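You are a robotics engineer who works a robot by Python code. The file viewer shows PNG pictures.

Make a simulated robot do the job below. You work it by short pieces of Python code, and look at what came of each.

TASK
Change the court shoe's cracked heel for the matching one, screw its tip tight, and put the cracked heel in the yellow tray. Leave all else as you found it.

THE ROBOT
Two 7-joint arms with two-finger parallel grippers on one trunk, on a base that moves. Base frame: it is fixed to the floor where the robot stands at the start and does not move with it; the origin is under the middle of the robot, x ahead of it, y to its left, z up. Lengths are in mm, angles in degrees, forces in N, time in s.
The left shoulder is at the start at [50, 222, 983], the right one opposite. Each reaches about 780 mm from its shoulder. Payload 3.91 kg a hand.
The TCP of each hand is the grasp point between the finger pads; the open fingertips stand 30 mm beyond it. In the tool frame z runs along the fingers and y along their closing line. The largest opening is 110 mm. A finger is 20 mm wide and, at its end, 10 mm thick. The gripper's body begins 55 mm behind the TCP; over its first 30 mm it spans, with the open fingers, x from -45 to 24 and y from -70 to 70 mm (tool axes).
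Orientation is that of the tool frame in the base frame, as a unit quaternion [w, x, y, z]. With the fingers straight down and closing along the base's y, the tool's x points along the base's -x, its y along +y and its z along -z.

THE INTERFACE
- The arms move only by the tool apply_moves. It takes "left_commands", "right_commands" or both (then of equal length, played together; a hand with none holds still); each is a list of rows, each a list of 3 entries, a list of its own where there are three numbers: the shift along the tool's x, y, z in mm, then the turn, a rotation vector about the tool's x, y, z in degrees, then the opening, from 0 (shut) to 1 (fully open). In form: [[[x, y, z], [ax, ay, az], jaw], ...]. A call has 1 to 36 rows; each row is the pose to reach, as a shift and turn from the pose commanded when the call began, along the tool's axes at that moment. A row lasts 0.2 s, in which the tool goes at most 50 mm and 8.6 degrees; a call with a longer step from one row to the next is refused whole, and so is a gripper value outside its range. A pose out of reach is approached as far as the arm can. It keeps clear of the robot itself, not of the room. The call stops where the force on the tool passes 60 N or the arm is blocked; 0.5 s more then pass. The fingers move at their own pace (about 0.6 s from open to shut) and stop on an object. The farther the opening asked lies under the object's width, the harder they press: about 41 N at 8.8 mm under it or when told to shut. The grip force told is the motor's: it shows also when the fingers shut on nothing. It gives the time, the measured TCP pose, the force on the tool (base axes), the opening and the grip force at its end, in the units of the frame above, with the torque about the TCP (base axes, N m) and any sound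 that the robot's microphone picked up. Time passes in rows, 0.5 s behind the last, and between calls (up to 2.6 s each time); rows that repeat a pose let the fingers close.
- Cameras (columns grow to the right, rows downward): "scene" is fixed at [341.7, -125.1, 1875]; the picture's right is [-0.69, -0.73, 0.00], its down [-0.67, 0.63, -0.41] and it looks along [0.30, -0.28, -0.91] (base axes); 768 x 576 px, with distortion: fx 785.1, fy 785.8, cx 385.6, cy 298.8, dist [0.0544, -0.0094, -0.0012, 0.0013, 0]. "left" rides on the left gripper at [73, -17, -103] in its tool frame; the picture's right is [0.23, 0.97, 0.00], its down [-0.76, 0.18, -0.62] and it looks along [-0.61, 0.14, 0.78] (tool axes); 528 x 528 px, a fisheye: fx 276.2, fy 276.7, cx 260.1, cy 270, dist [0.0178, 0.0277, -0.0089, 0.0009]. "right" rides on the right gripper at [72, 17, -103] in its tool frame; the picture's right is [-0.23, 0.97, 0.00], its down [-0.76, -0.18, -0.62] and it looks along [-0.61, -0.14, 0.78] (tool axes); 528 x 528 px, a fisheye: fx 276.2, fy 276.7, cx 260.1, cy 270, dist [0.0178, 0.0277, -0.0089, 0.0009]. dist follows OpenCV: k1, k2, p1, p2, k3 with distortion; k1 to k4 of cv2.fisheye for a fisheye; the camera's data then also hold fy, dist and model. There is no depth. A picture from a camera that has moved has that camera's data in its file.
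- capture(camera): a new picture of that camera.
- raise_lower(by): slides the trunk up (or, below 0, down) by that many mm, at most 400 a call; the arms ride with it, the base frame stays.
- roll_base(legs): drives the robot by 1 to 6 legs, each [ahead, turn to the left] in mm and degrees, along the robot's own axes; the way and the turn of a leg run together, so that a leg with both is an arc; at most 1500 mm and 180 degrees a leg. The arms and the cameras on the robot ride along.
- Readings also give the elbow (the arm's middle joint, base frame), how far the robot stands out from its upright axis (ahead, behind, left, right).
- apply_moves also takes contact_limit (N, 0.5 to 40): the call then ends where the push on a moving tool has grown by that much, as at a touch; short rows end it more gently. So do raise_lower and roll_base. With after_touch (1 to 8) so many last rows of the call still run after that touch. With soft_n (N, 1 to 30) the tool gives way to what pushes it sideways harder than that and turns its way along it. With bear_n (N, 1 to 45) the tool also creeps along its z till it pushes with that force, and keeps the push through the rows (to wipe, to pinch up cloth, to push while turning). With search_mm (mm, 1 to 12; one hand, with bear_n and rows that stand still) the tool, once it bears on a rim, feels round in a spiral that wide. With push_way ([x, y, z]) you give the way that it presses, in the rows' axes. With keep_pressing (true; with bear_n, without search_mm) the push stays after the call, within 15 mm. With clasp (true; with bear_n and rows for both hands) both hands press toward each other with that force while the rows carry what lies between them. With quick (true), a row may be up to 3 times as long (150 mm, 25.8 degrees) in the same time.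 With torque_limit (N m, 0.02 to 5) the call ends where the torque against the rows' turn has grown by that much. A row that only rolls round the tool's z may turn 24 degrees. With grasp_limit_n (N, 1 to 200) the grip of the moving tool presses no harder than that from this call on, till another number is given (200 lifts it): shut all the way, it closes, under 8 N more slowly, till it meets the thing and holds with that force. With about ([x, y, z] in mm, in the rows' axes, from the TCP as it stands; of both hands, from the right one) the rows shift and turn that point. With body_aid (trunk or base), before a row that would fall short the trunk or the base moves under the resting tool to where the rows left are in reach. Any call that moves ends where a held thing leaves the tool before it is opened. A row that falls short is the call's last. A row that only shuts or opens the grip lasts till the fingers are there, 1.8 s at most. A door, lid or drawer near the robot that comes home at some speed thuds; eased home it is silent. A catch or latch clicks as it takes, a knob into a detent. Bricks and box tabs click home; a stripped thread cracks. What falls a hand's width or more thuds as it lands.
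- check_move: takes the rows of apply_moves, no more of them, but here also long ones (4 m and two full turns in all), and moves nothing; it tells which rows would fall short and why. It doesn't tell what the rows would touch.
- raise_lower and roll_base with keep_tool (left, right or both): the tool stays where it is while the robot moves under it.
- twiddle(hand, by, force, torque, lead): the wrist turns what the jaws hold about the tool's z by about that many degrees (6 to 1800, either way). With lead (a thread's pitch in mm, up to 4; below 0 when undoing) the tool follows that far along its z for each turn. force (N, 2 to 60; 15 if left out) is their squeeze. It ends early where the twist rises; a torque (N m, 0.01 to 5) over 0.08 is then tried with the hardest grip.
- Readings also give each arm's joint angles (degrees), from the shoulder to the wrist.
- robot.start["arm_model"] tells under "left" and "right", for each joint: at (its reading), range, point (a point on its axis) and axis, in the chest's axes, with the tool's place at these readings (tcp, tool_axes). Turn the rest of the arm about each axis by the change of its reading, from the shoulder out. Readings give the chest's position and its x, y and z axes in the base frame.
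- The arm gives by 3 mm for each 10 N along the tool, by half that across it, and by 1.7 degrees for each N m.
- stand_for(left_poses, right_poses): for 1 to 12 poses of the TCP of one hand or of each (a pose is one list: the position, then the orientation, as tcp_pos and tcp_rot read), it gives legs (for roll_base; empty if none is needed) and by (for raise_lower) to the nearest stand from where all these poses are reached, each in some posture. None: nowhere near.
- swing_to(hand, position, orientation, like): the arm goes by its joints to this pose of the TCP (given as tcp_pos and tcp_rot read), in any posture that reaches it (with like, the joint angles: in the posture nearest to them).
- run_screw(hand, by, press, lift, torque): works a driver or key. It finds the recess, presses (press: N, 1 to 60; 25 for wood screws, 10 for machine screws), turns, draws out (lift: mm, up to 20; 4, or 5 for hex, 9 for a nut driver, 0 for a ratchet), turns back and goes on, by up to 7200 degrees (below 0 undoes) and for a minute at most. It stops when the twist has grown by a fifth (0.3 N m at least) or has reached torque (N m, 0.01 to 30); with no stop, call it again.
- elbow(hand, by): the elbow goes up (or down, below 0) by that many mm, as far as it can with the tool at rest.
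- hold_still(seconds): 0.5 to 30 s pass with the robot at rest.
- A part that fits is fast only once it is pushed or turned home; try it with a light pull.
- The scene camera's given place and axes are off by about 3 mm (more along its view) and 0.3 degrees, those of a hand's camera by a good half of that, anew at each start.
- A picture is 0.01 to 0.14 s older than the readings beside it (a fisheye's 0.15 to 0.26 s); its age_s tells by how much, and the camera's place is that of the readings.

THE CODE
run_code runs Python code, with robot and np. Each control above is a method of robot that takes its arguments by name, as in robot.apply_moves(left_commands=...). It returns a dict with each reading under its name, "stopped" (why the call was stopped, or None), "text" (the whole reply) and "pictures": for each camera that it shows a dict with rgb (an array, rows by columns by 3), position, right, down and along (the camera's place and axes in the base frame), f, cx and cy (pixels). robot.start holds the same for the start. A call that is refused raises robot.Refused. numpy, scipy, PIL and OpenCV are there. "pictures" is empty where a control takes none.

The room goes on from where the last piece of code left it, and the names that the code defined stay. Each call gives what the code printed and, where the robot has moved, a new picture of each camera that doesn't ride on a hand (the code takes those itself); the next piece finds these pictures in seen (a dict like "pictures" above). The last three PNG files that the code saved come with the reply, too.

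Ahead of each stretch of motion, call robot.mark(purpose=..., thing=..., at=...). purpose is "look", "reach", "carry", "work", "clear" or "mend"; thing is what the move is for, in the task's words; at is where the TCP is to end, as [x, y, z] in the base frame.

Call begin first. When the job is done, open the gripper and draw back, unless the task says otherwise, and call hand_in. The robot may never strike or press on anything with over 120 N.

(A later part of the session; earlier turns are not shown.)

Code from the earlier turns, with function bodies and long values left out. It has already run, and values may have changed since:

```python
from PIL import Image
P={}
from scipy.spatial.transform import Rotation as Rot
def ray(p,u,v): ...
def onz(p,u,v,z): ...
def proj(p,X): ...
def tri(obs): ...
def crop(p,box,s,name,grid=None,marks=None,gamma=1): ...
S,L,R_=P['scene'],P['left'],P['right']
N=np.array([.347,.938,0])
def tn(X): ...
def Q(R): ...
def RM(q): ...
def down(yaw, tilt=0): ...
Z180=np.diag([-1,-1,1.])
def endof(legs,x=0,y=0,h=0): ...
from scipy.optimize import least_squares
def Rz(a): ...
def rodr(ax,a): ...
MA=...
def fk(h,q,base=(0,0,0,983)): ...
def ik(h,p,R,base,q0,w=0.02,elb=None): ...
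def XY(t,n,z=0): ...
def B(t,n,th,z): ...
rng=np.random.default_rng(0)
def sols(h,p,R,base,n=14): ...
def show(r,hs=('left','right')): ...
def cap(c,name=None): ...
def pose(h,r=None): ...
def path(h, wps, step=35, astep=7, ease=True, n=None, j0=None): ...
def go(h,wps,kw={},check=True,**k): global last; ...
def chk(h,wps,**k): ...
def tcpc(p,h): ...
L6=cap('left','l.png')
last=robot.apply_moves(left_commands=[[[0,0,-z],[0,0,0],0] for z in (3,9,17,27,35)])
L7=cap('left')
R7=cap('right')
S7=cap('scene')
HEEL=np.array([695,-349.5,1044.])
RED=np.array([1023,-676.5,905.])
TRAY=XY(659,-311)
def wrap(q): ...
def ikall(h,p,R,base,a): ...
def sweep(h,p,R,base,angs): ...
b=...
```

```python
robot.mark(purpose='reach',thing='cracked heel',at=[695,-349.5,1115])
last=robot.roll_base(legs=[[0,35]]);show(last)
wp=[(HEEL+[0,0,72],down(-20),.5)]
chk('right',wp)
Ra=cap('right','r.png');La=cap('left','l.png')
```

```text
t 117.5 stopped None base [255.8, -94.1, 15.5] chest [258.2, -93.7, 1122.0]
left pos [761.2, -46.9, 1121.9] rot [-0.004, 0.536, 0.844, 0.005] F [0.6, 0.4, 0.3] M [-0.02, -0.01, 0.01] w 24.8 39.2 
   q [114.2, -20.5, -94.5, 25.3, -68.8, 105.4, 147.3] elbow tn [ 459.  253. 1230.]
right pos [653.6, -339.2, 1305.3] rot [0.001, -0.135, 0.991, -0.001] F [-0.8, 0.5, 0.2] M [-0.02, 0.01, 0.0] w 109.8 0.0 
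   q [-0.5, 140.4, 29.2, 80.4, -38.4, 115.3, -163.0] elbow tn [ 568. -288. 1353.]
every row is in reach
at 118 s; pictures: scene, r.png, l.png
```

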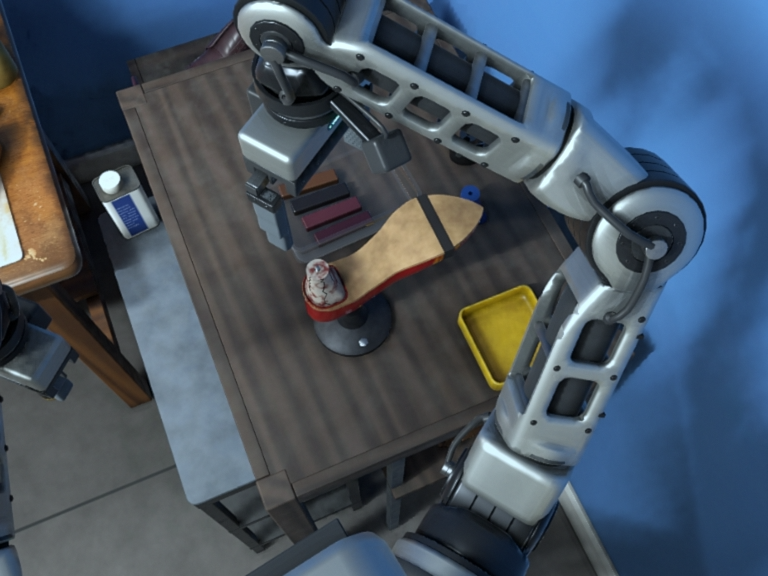

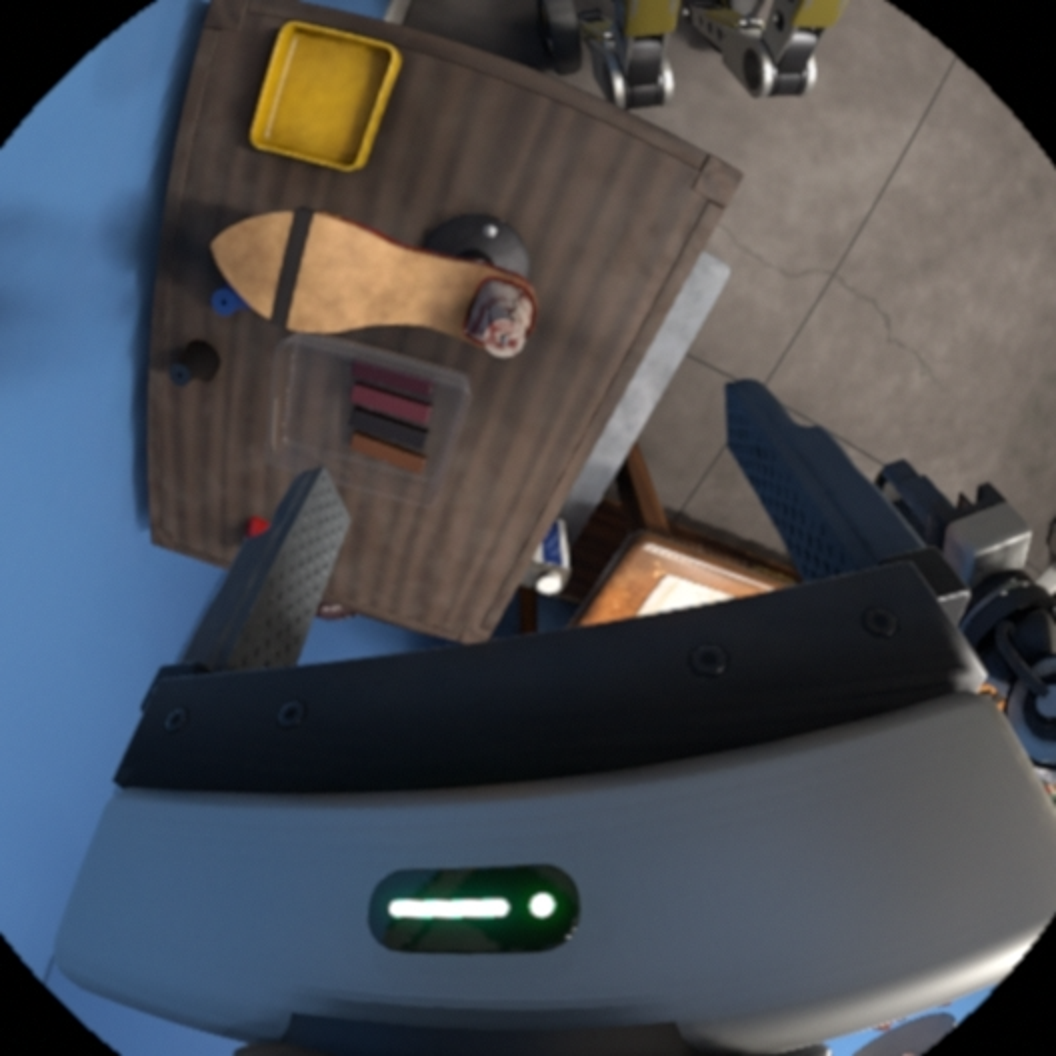

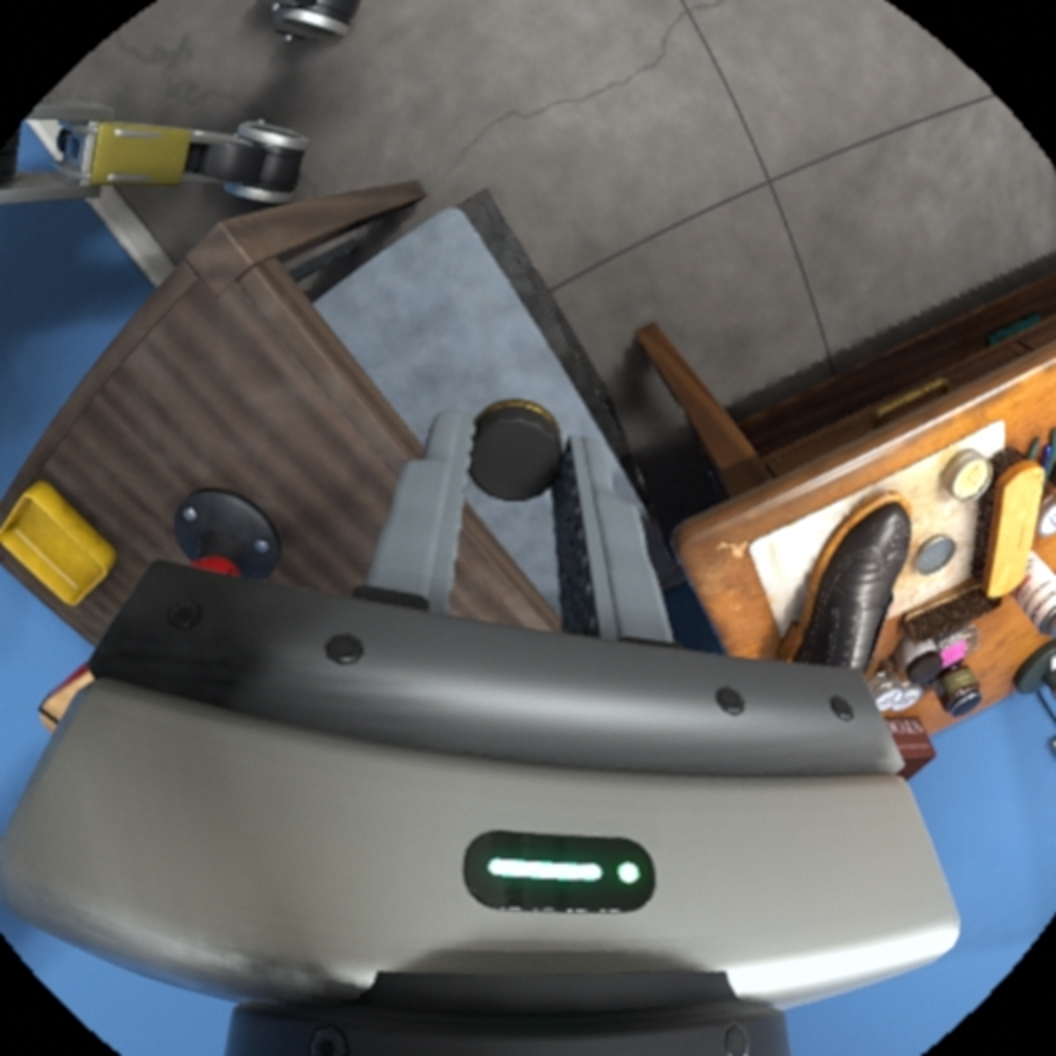

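```python
Sa=seen['scene']
def pose(h,r=None):
    r=r or last
    p=robot.capture(camera=h)['pictures'][h];a,Rc=tcpc(p,h)
    R=Rot.from_matrix([RM(r[h+'_tcp_rot']),Rc]).mean().as_matrix()
    return (np.array(r[h+'_tcp_pos'],float)+a)/2,R
go('right',[(HEEL+[0,0,72],down(-20),.45)],step=42)
Rb=cap('right','r.png');Sb=cap('scene')
p,R=pose('right');print(p,tcpc(Rb,'right')[0])
w=last['right_grip_width']/2
F=[p+R@np.array([sx*10,sy*w,30]) for sx in(-1,1) for sy in(-1,1)]
print(proj(Rb,F),proj(Rb,[HEEL]))
crop(Rb,(180,110,340,270),6,'a.png',10,gamma=.7,marks=np.vstack([proj(Rb,[HEEL]),proj(Rb,F)]))
crop(Sa,(290,245,360,325),12,'c.png',10,gamma=.9)
```

```text
t 119.4 stopped None base [255.8, -94.1, 15.5] chest [258.3, -93.7, 1121.9]
right pos [693.4, -349.9, 1116.6] rot [-0.004, 0.173, 0.985, -0.003] F [-0.5, 0.1, -0.5] M [-0.05, 0.0, -0.03] w 49.3 0.1 
   q [-2.1, 130.7, 10.6, 106.5, -48.9, 85.4, -125.2] elbow tn [ 595. -312. 1317.]
["right joints allow a turn about the tool's z of: [310.0, -50.0]", 'stops so far: 1']
[ 693.90666586 -349.39512877 1116.43979688] [ 694.41333171 -348.89025754 1116.27959375]
[[221.34115913 247.84941179]
 [305.4945585  231.19096162]
 [210.33636342 218.33314017]
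 [300.0721265  199.16658866]] [[260.22904701 196.03494406]]
at 119 s; pictures: scene, r.png, a.png, c.png
```

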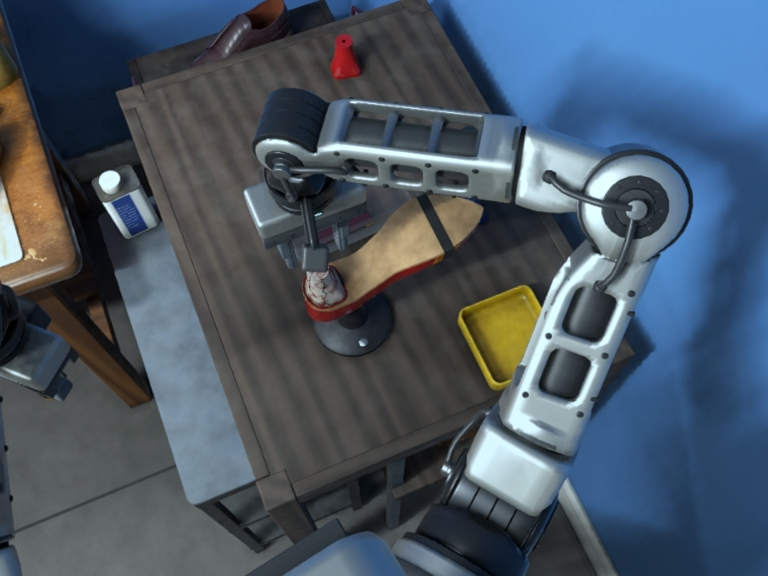

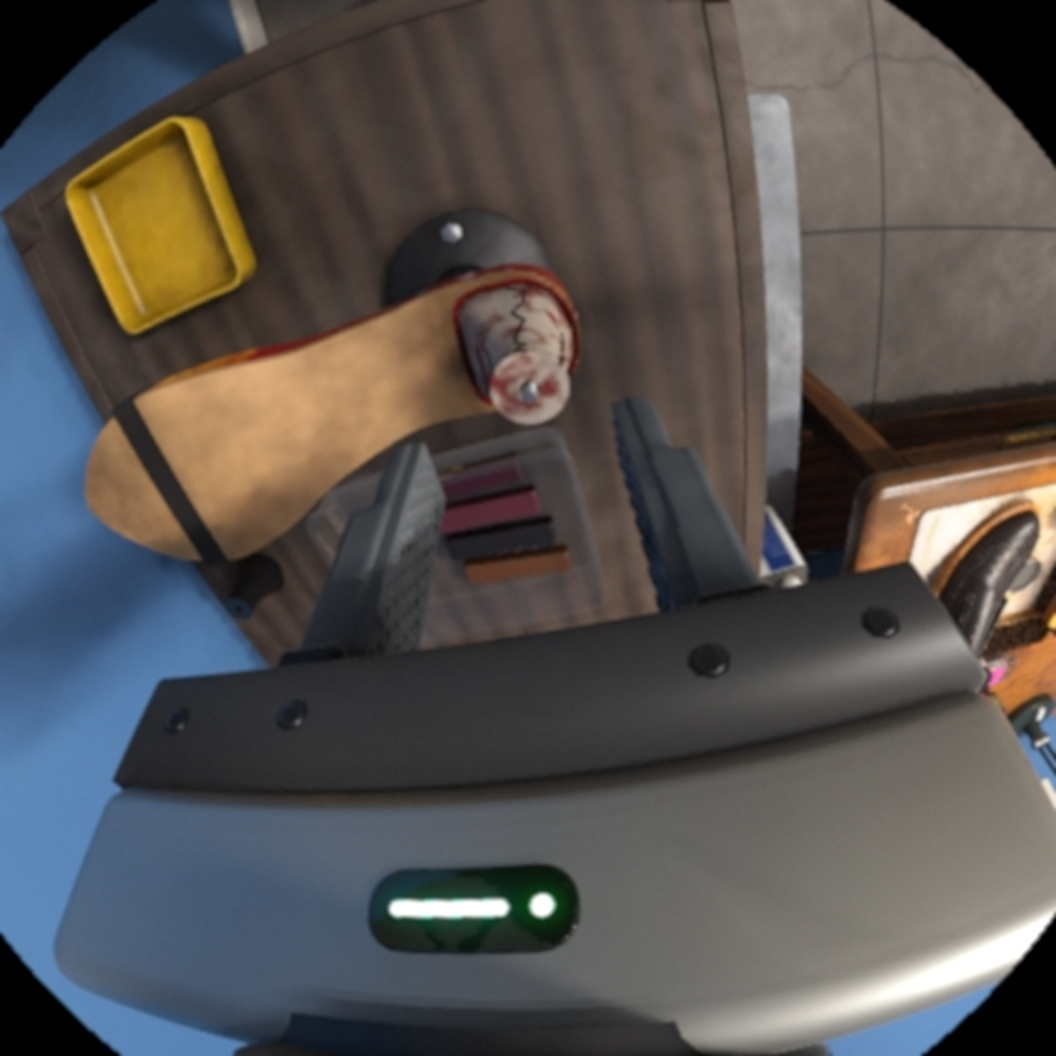

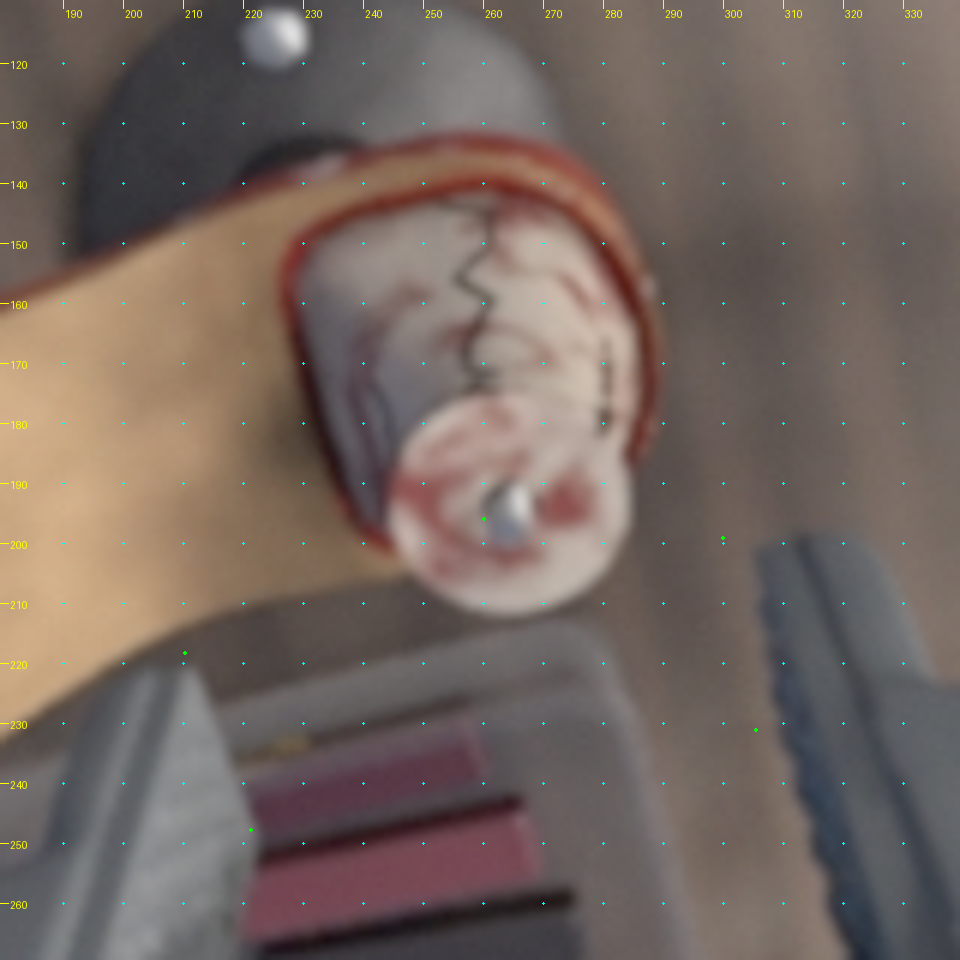

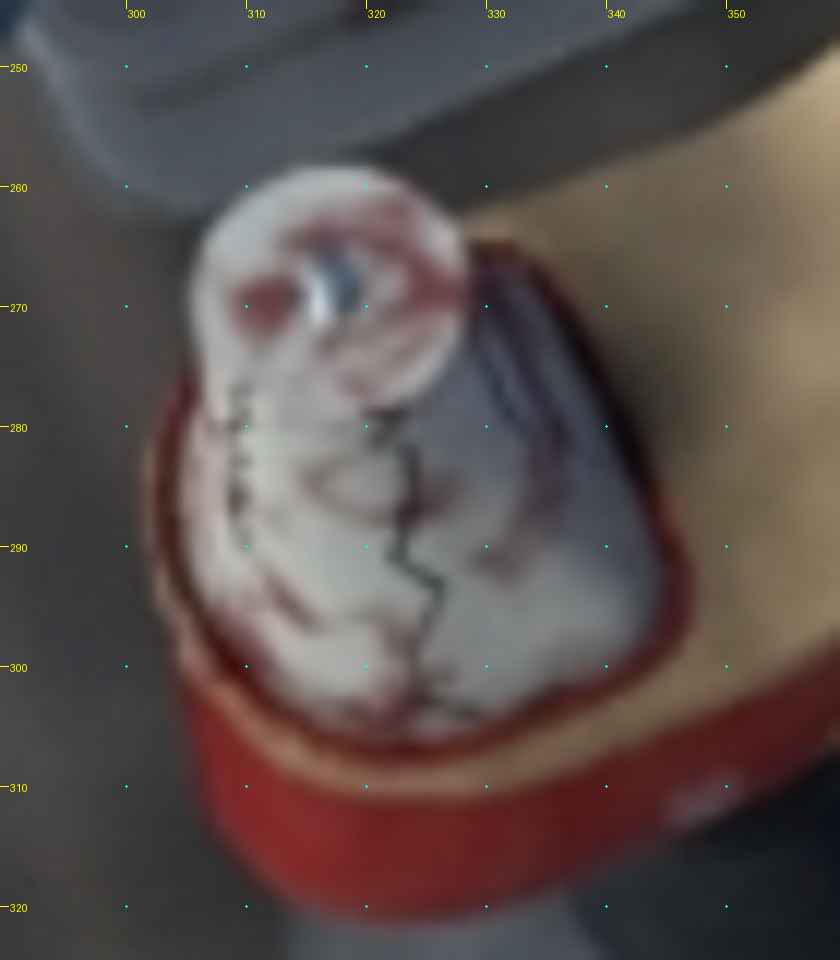

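```python
def toolcam(h,d=(0,0,0),rv=(0,0,0)):
    s=1 if h=='left' else -1
    c=(np.array([73,-17,-103.]) if h=='left' else np.array([72,17,-103.]))+d
    C=Rot.from_rotvec(rv,degrees=True).as_matrix()@Rot.from_matrix(np.array([[s*0.2287,0.9735,0],[-0.762,s*0.179,-0.6224],[-0.606,s*0.1423,0.7827]]).T).as_matrix()
    p=dict(P[h]);p.update(position=c,right=C[:,0],down=C[:,1],along=C[:,2]);return p
for h,w in (('right',49.3),('right',109.8),('left',55),('left',36.7)):
    print(h,w,proj(toolcam(h),[[sx*10,sy*w/2,30] for sx in(-1,1) for sy in(-1,1)]).round(1).tolist())
a=crop(Ra,(140,220,190,280),10,'a.png',10,gamma=.6);b=crop(Ra,(345,180,395,240),10,'a.png',10,gamma=.6)
im=Image.new('RGB',(a.width*2,a.height));im.paste(a,(0,0));im.paste(b,(a.width,0));im.save('a.png')
crop(Ra,(100,90,280,200),6,'b.png',10,gamma=.8)
print(tri([(Rb,264.4,193.3),(R7,430,225.7),(Sa,317,268.3),(L7,258.3,197.5)]))
print(tri([(Rb,264.4,193.3),(R7,430,225.7)]),onz(Sa,317,268.3,1043))
```

```text
right 49.3 [[222.7, 247.9], [306.8, 231.3], [211.8, 218.4], [301.4, 199.4]]
right 109.8 [[176.4, 257.8], [358.6, 222.0], [163.2, 230.6], [356.9, 189.6]]
left 55 [[208.3, 231.9], [301.6, 250.2], [213.2, 200.0], [312.7, 221.1]]
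left 36.7 [[224.1, 234.9], [286.7, 247.2], [230.2, 203.3], [297.0, 217.5]]
(array([ 693.8, -348.2, 1045.6]), [2.5, 1.4, 2.1, 3.6])
(array([ 696.8, -347.3, 1040.3]), [0.8, 0.8]) [ 695.25689166 -346.71292542 1043.        ]
at 119 s; pictures: a.png, b.png
```

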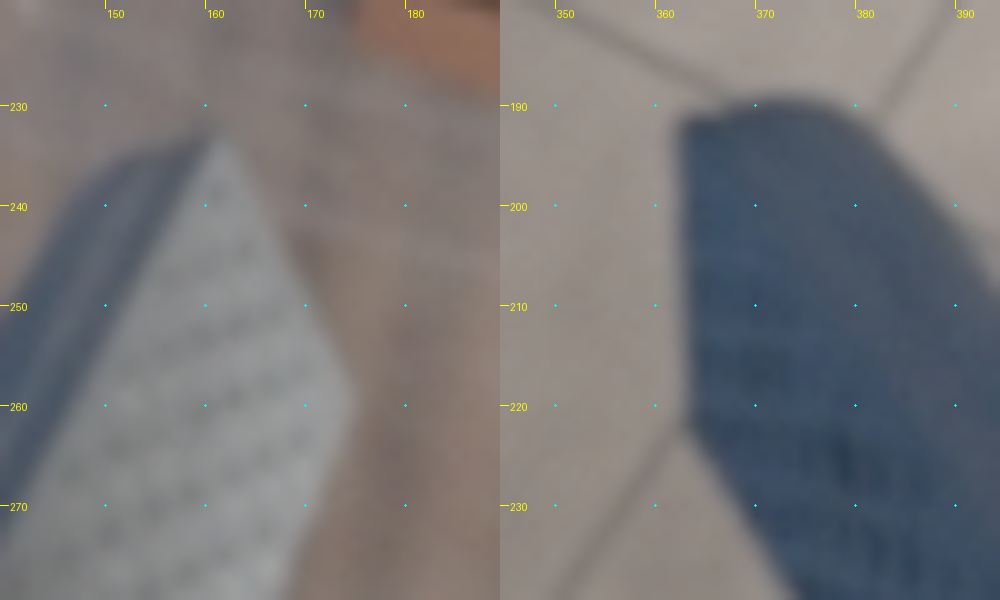

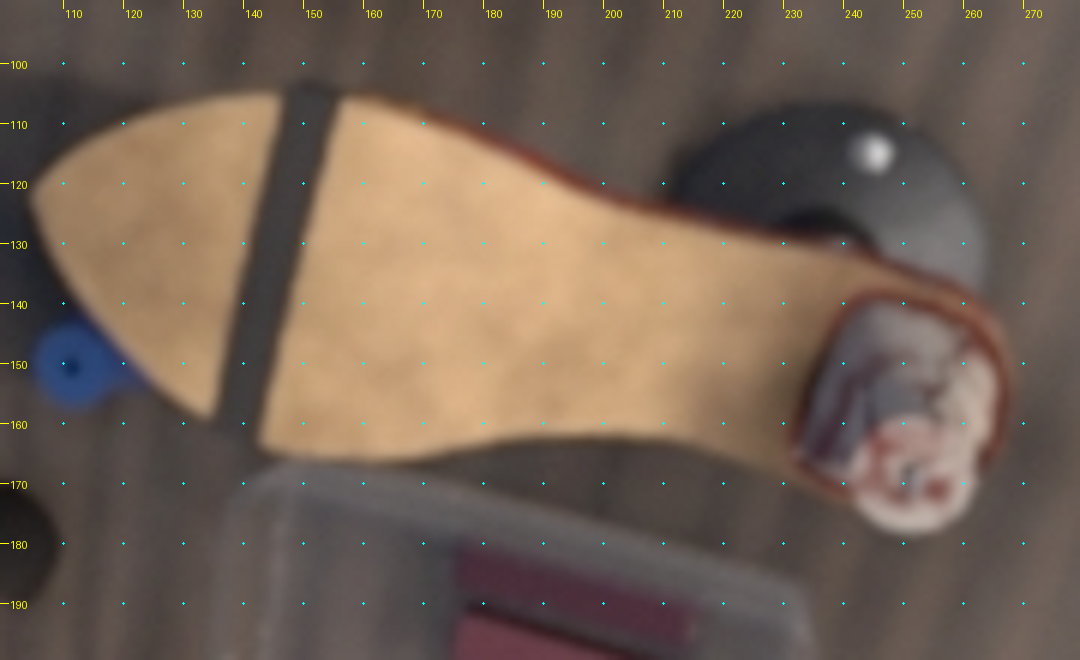

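```python
DEL=dict(right=np.array([.8,-.7,.5]),left=np.array([.8,1.5,.3]))
def snap(h):
    # picture with the camera pose rebuilt from the averaged tool pose and the finger calibration
    p=cap(h);a,R=pose(h);tc=toolcam(h,DEL[h]);q=dict(p)
    q.update(position=a+R@tc['position'],right=R@tc['right'],down=R@tc['down'],along=R@tc['along'],tcp=a,R=R);return q
Rb2=snap('right');Hh=onz(Rb2,264.4,193.3,1043);print(Hh,Rb2['tcp'])
robot.mark(purpose='reach',thing='cracked heel',at=[Hh[0],Hh[1],1059])
go('right',[([Hh[0],Hh[1],1059],down(-20),.36)],step=25)
Rc=snap('right');print(Rc['tcp'])
crop(Rc,(190,140,340,290),6,'a.png',10,gamma=.7,marks=proj(Rc,[Hh,Rc['tcp']+Rc['R']@[0,0,Rc['tcp'][2]-1043]]))
```

```text
[ 693.47672201 -347.14761852 1043.        ] [ 693.90666586 -349.39512877 1116.43979688]
t 120.9 stopped None base [255.8, -94.1, 15.5] chest [258.3, -93.7, 1121.3]
right pos [697.1, -346.4, 1056.8] rot [0.0, 0.175, 0.985, 0.003] F [0.6, 0.3, 0.3] M [-0.01, -0.01, 0.0] w 40.0 0.2 
   q [-5.2, 128.0, 6.5, 112.8, -54.2, 75.8, -121.9] elbow tn [ 612. -319. 1304.]
["right joints allow a turn about the tool's z of: [300.0, -60.0]", 'stops so far: 1']
[ 696.37434364 -346.63681065 1056.88706268]
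at 121 s; pictures: scene, a.png
```

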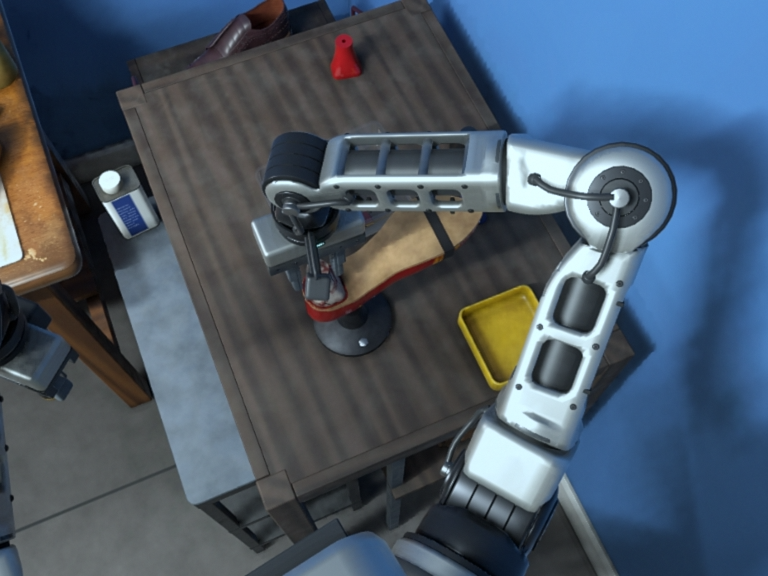

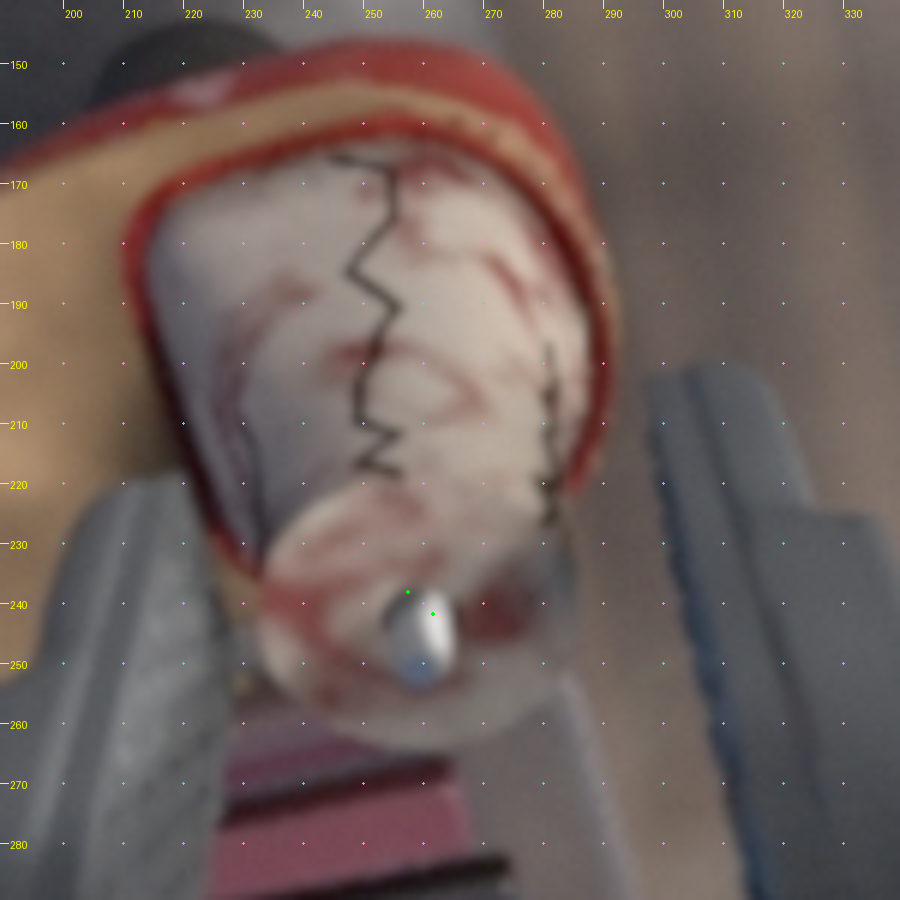

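```python
robot.mark(purpose='work',thing='cracked heel',at=[695,-348,1140])
last=robot.apply_moves(right_commands=[[[0.3,-1.3,-1.5],[0,0,0],.3],[[0.3,-1.3,-1.5],[0,0,0],0]]);show(last,('right',))
Rd=snap('right');print(Rd['tcp'])
last=robot.apply_moves(right_commands=[[[0,0,-z],[0,0,0],0] for z in np.linspace(5,80,16)],contact_limit=25);show(last,('right',));print(last['text'].split('chest axes')[1])
Re=snap('right');print(Re['tcp'])
crop(Rd,(190,110,340,290),5,'a.png',10,gamma=.7)
crop(Re,(190,110,340,290),5,'b.png',10,gamma=.7)
Se=cap('scene');crop(Se,(280,210,370,325),9,'c.png',10,gamma=.8)
```

```text
t 121.3 stopped None base [255.8, -94.1, 15.5] chest [258.2, -93.9, 1121.3]
right pos [694.7, -347.2, 1058.3] rot [0.001, 0.175, 0.985, 0.003] F [0.8, 0.7, -0.4] M [-0.03, -0.04, 0.0] w 26.8 41.0 
   q [-4.4, 127.9, 6.1, 112.9, -54.3, 76.3, -122.1] elbow tn [ 608. -319. 1302.]
[ 694.96350925 -347.89869582 1058.78649867]
t 125.0 stopped None base [255.8, -94.1, 15.5] chest [258.1, -93.9, 1121.3]
right pos [695.9, -348.4, 1140.0] rot [0.002, 0.175, 0.985, 0.004] F [0.2, -0.2, -0.3] M [0.03, -0.01, 0.01] w 26.8 41.2 
   q [-1.1, 131.9, 12.3, 103.7, -47.0, 88.3, -126.0] elbow tn [ 592. -316. 1322.]
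: [[0.9634, 0.268, 0.0], [-0.268, 0.9634, 0.0001], [0.0, -0.0001, 1.0]]
stops so far: 1
[ 695.43666909 -348.7372686  1140.89588925]
at 125 s; pictures: scene, a.png, b.png, c.png
```

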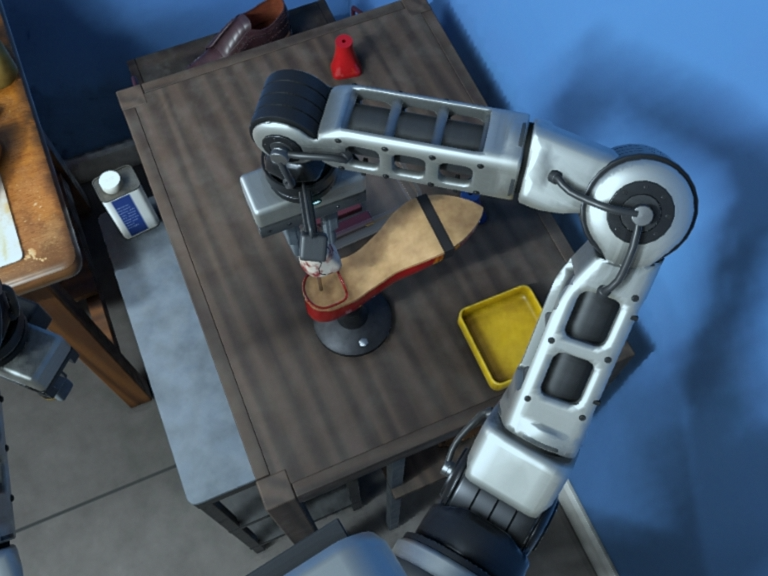

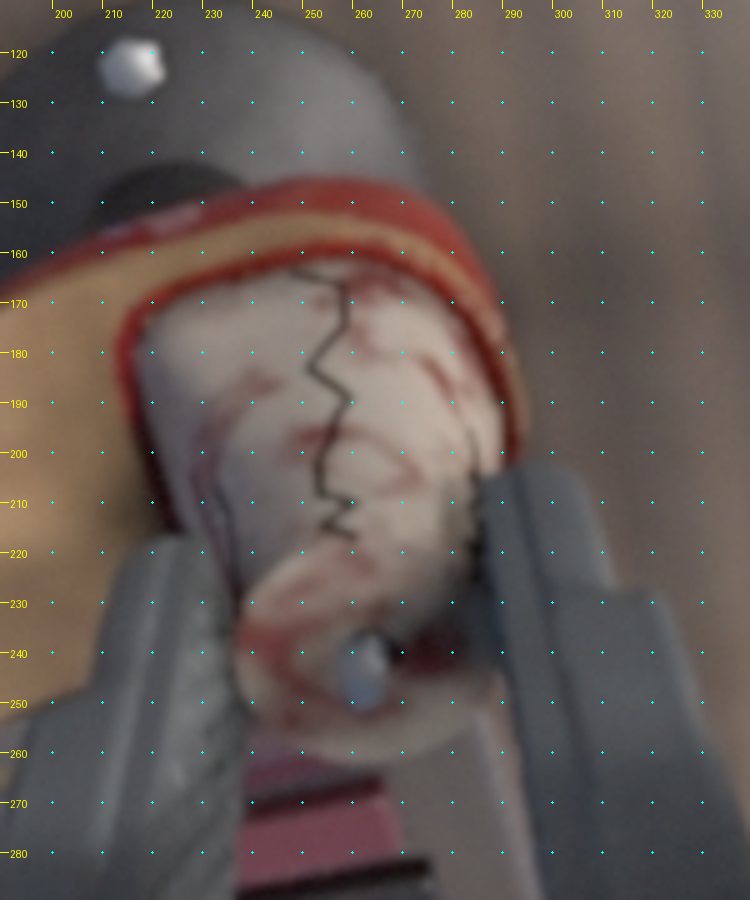

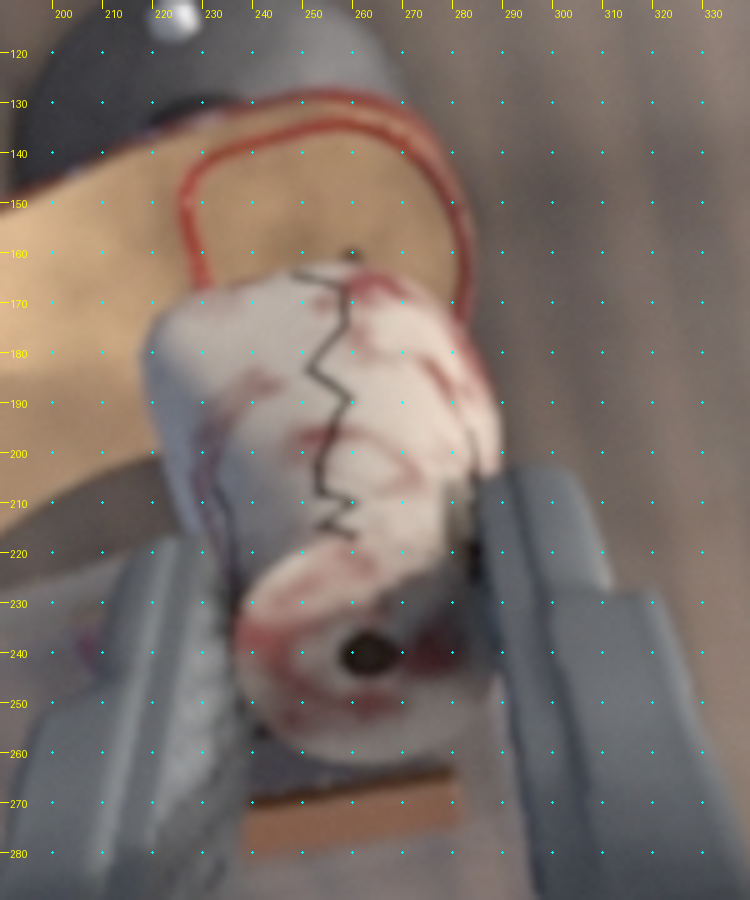

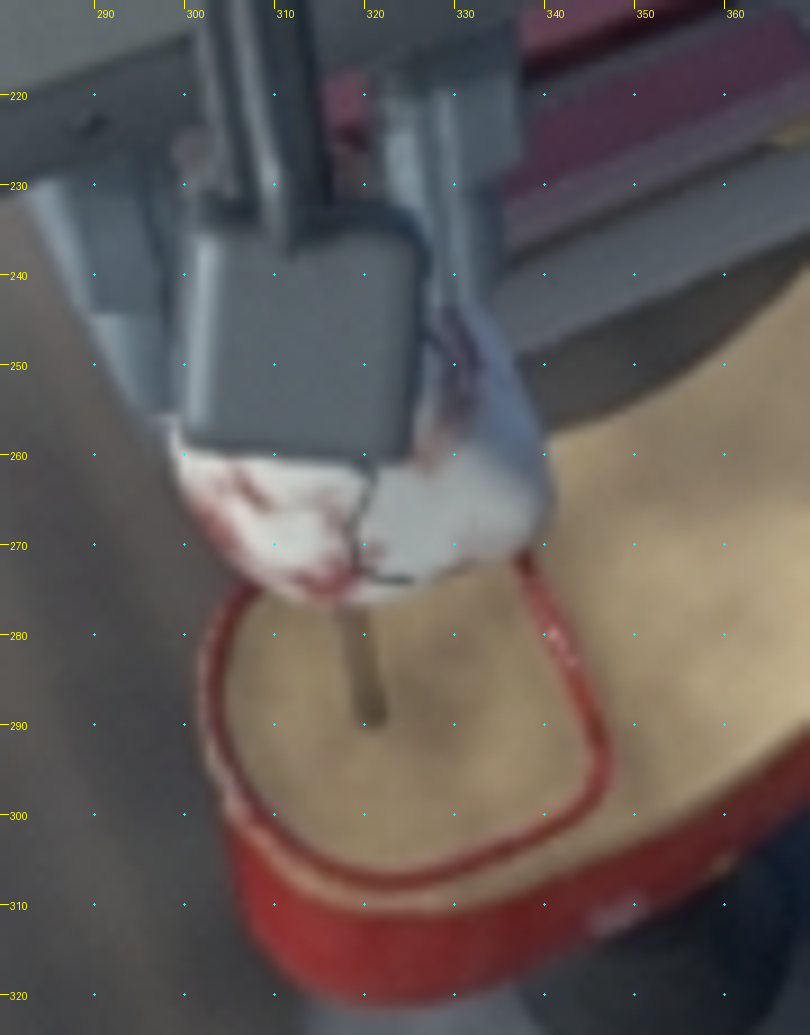

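```python
print('rod foot',[onz(Se,320.7,288.5,z).round(1) for z in (983,987,991)])
print('tray',[tn(tri(o)[0]) for o in ([(Rb,33,96),(S,563,354)],[(Rb,66,165),(S,526,287)],[(Rb,122,141),(S,460,314)],[(Rb,90,59),(S,495,385)])])
wp=[(XY(705,-140,1138),down(-20),0),(XY(662,-270,1060),down(-20),0),(XY(658,-310,955),down(-20),0)]
chk('right',wp,step=40,j0=0)
robot.mark(purpose='carry',thing='cracked heel',at=XY(658,-310,923).tolist())
go('right',wp,step=40,j0=0)
Rf=snap('right');Image.fromarray(Rf['rgb']).resize((1056,1056)).save('r.png')
Sf=cap('scene');crop(Sf,(290,245,360,325),12,'c.png',10,gamma=.9)
```

```text
rod foot [array([ 696.4, -347.5,  983. ]), array([ 694.9, -346.5,  987. ]), array([ 693.3, -345.5,  991. ])]
tray [array([ 604., -358.,  885.]), array([ 715., -361.,  876.]), array([ 717., -262.,  868.]), array([ 601., -257.,  880.])]
every row is in reach
t 127.5 stopped None base [255.8, -94.1, 15.5] chest [257.2, -93.2, 1122.7]
right pos [507.2, -516.7, 954.5] rot [0.002, 0.174, 0.985, -0.001] F [0.6, -0.4, -0.7] M [0.01, -0.02, 0.03] w 26.8 40.8 
   q [72.2, 140.0, -79.2, 134.2, -81.0, 79.9, -149.7] elbow tn [ 401. -436. 1191.]
["right joints allow a turn about the tool's z of: [330.0, -20.0]", 'stops so far: 1']
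at 127 s; pictures: scene, r.png, c.png
```

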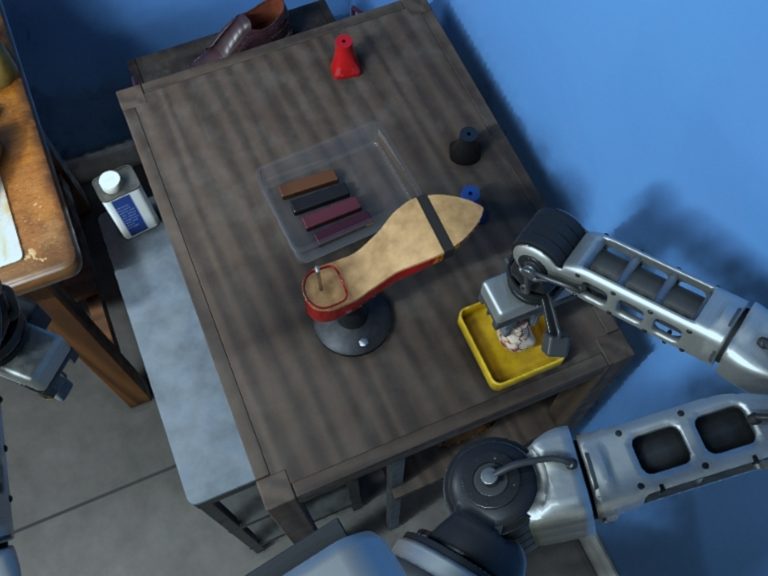

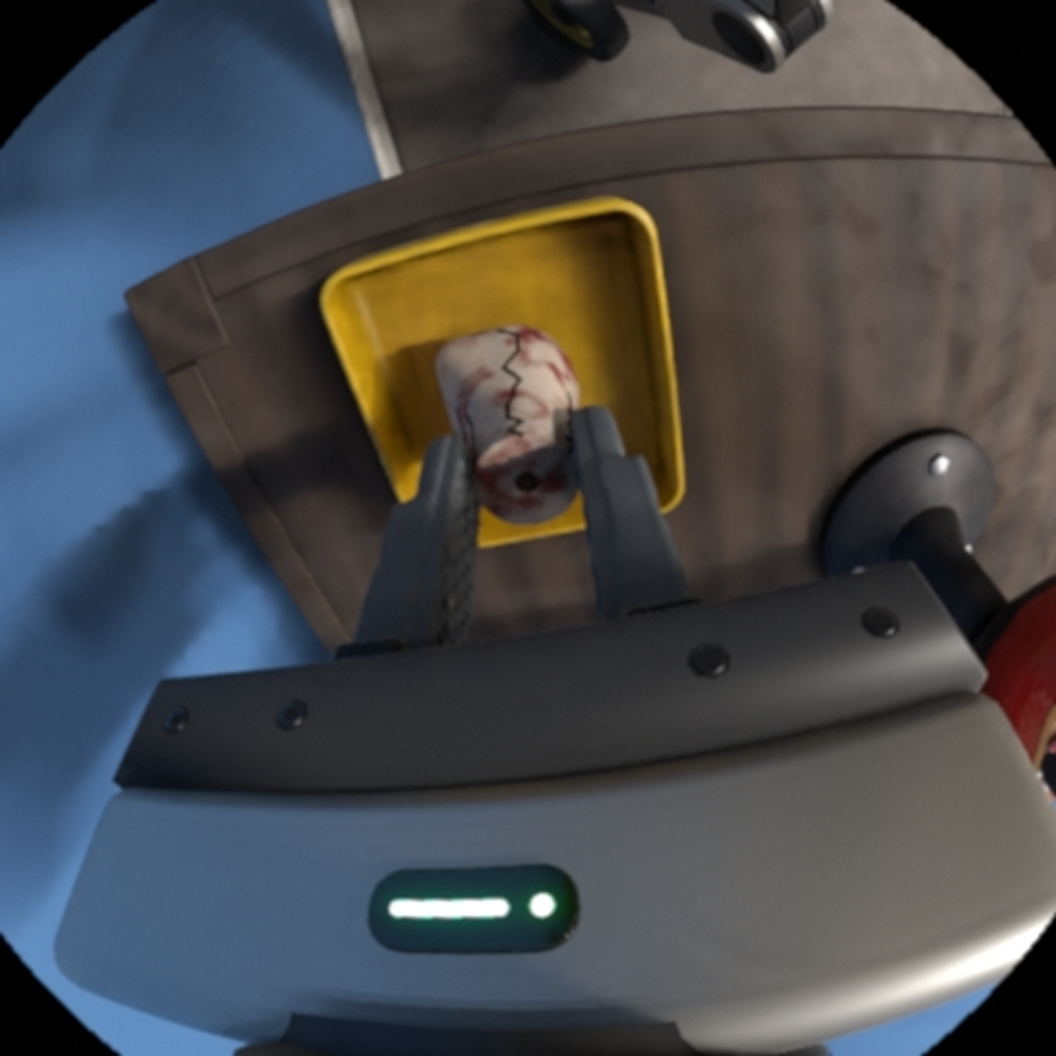

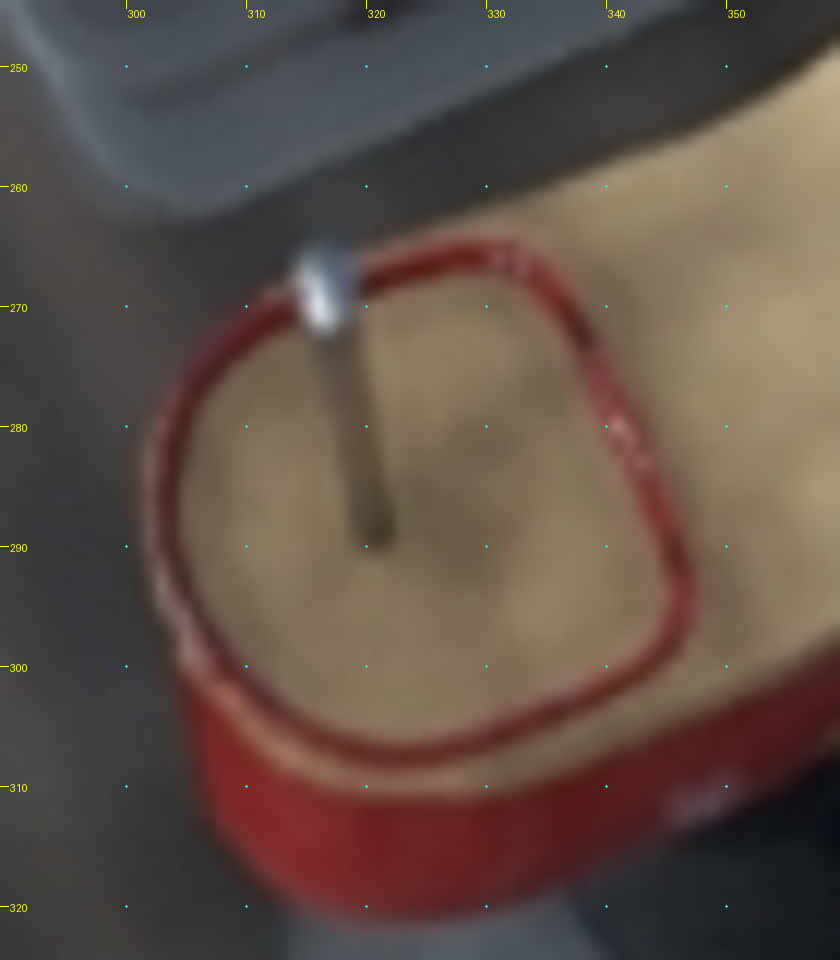

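```python
last=robot.apply_moves(right_commands=[[[0,0,z],[0,0,0],0] for z in (5,10,15,20,24,27,30,33,36,39,42)],contact_limit=3);show(last,('right',));print(last['text'].split('chest axes')[1])
print(pose('right')[0])
```

```text
t 129.6 stopped stopped in row 8 (right hand): the force on the tool changed by as much as was asked; the commanded pose now lies on the row's line, as far along as the tool got base [255.8, -94.1, 15.5] chest [257.2, -93.2, 1123.2]
right pos [507.5, -520.7, 926.3] rot [0.001, 0.174, 0.985, -0.001] F [0.7, -0.5, 0.2] M [0.03, -0.05, -0.02] w 26.8 41.2 
   q [72.7, 138.7, -86.0, 134.0, -85.9, 75.5, -149.1] elbow tn [ 408. -438. 1186.]
: [[0.9634, 0.2681, 0.0], [-0.2681, 0.9634, 0.0], [0.0, 0.0, 1.0]]
stops so far: 1
stopped in row 8 (right hand): the force on the tool changed by as much as was asked; the commanded pose now lies on the row's line, as far along as the tool got
[ 506.97045591 -520.28424505  927.02287159]
at 130 s; pictures: scene
```

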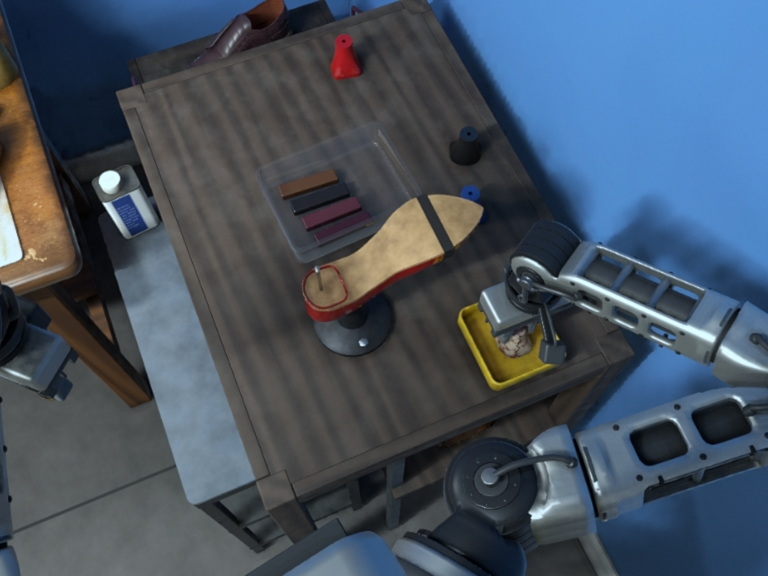

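```python
robot.mark(purpose='clear',thing='cracked heel',at=XY(670,-300,1075).tolist())
p0,R0=pose('right')
rows=[[[0,0,0],[0,0,0],.42]]+path('right',[(p0+[0,0,45],R0,.5),(XY(672,-298,1075),R0,.55)],step=40,j0=.42)
last=robot.apply_moves(right_commands=rows);show(last,('right',))
def basenow():
    c=last['chest position'];return (c[0],c[1],last['robot x, y, heading'][2],c[2])
print(fk('right',last['right_joint angles'],basenow())[0])
# sole height along n
def sole(n): 
    s=np.clip((-n-105)/(242-105),0,1);return 987+(1050-987)*(3*s*s-2*s**3)
SH=np.array([XY(773+dt,n,sole(n)) for n in np.arange(-305,-55,6) for dt in np.linspace(-1,1,7)*(40 if n<-180 else 28)]+[[695,-348,z] for z in (1020,1035,1048)])
def segd(a,b,Pn):
    d=b-a;s=np.clip((Pn-a)@d/(d@d),0,1);return np.linalg.norm(Pn-(a+s[:,None]*d),axis=1).min()
def boxd(p,R,lo,hi,Pn):
    X=(Pn-p)@R;return np.linalg.norm(np.maximum(0,np.maximum(np.array(lo)-X,X-np.array(hi))),axis=1).min()
def clear(q,base):
    p,R,pts=fk('right',q,base)
    return dict(upper=round(segd(pts[1],pts[3],SH)-50),fore=round(segd(pts[3],pts[5],SH)-50),body=round(boxd(p,R,[-45,-70,-135],[24,70,-55],SH)),fing=round(boxd(p,R,[-10,-45,-55],[10,45,30],SH)),wall=round(min(pts[3]@N,pts[5]@N)+517-55))
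RED=np.array([1023.2,-675.5,907])
for al in (55,58):
  Rr=down(-32.4,al)@Z180
  for th,z in ((60,1095),(62,1095),(62,1075)):
    b=(257.5,-93.6,th-20.3,z)
    for a in (0,10):
        D,E,res=ikall('right',RED+[0,0,-3]-16*Rr[:,2],Rr,b,a)
        for q in res:
            if q[1]>90 and q[5]>0: print(al,th,z,a,round(D),tn(E),q.round(),clear(q,b))
```

```text
t 131.5 stopped None base [255.7, -94.1, 15.5] chest [257.2, -93.2, 1122.9]
right pos [527.9, -513.8, 1075.5] rot [0.003, 0.175, 0.985, -0.001] F [0.3, 0.4, 0.2] M [0.0, 0.01, -0.02] w 60.1 0.0 
   q [71.3, 134.0, -51.5, 124.8, -65.1, 101.8, -146.5] elbow tn [ 431. -438. 1195.]
[ 527.75791878 -512.63024106 1075.81496044]
55 60 1095 0 571 [ 773. -159. 1126.] [-50. 105. -39.  35.  27.  11. -30.] {'upper': 49, 'fore': 20, 'body': 240, 'fing': 329, 'wall': 219}
55 60 1095 10 571 [ 769. -170. 1125.] [-42. 103. -37.  35.   2.  10. -14.] {'upper': 43, 'fore': 15, 'body': 240, 'fing': 329, 'wall': 219}
55 62 1095 0 571 [ 774. -155. 1126.] [-42. 103. -47.  35.  29.  12. -33.] {'upper': 49, 'fore': 21, 'body': 240, 'fing': 329, 'wall': 219}
55 62 1095 10 571 [ 770. -166. 1124.] [-32. 101. -47.  35.   5.  11. -18.] {'upper': 44, 'fore': 16, 'body': 240, 'fing': 329, 'wall': 219}
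55 62 1075 0 569 [ 773. -155. 1120.] [-35. 105. -54.  36.  27.  13. -30.] {'upper': 45, 'fore': 18, 'body': 240, 'fing': 329, 'wall': 219}
55 62 1075 10 569 [ 768. -167. 1119.] [-25. 104. -54.  36.   3.  12. -16.] {'upper': 39, 'fore': 12, 'body': 240, 'fing': 329, 'wall': 219}
58 60 1095 0 566 [ 773. -159. 1130.] [-47. 106. -42.  39.  51.   7. -54.] {'upper': 52, 'fore': 19, 'body': 242, 'fing': 329, 'wall': 220}
58 60 1095 10 566 [ 768. -172. 1129.] [-39. 103. -40.  39.  13.   5. -26.] {'upper': 46, 'fore': 14, 'body': 242, 'fing': 329, 'wall': 220}
58 62 1095 0 566 [ 774. -156. 1130.] [-40. 104. -49.  38.  53.   7. -57.] {'upper': 52, 'fore': 20, 'body': 242, 'fing': 329, 'wall': 220}
58 62 1095 10 566 [ 769. -168. 1129.] [-29. 102. -51.  38.  20.   5. -33.] {'upper': 47, 'fore': 15, 'body': 242, 'fing': 329, 'wall': 220}
58 62 1075 0 564 [ 772. -155. 1125.] [-33. 106. -56.  40.  47.   8. -51.] {'upper': 48, 'fore': 17, 'body': 242, 'fing': 329, 'wall': 220}
58 62 1075 10 564 [ 767. -168. 1124.] [-22. 104. -57.  40.  14.   6. -27.] {'upper': 42, 'fore': 11, 'body': 242, 'fing': 329, 'wall': 220}
at 132 s; pictures: scene
```

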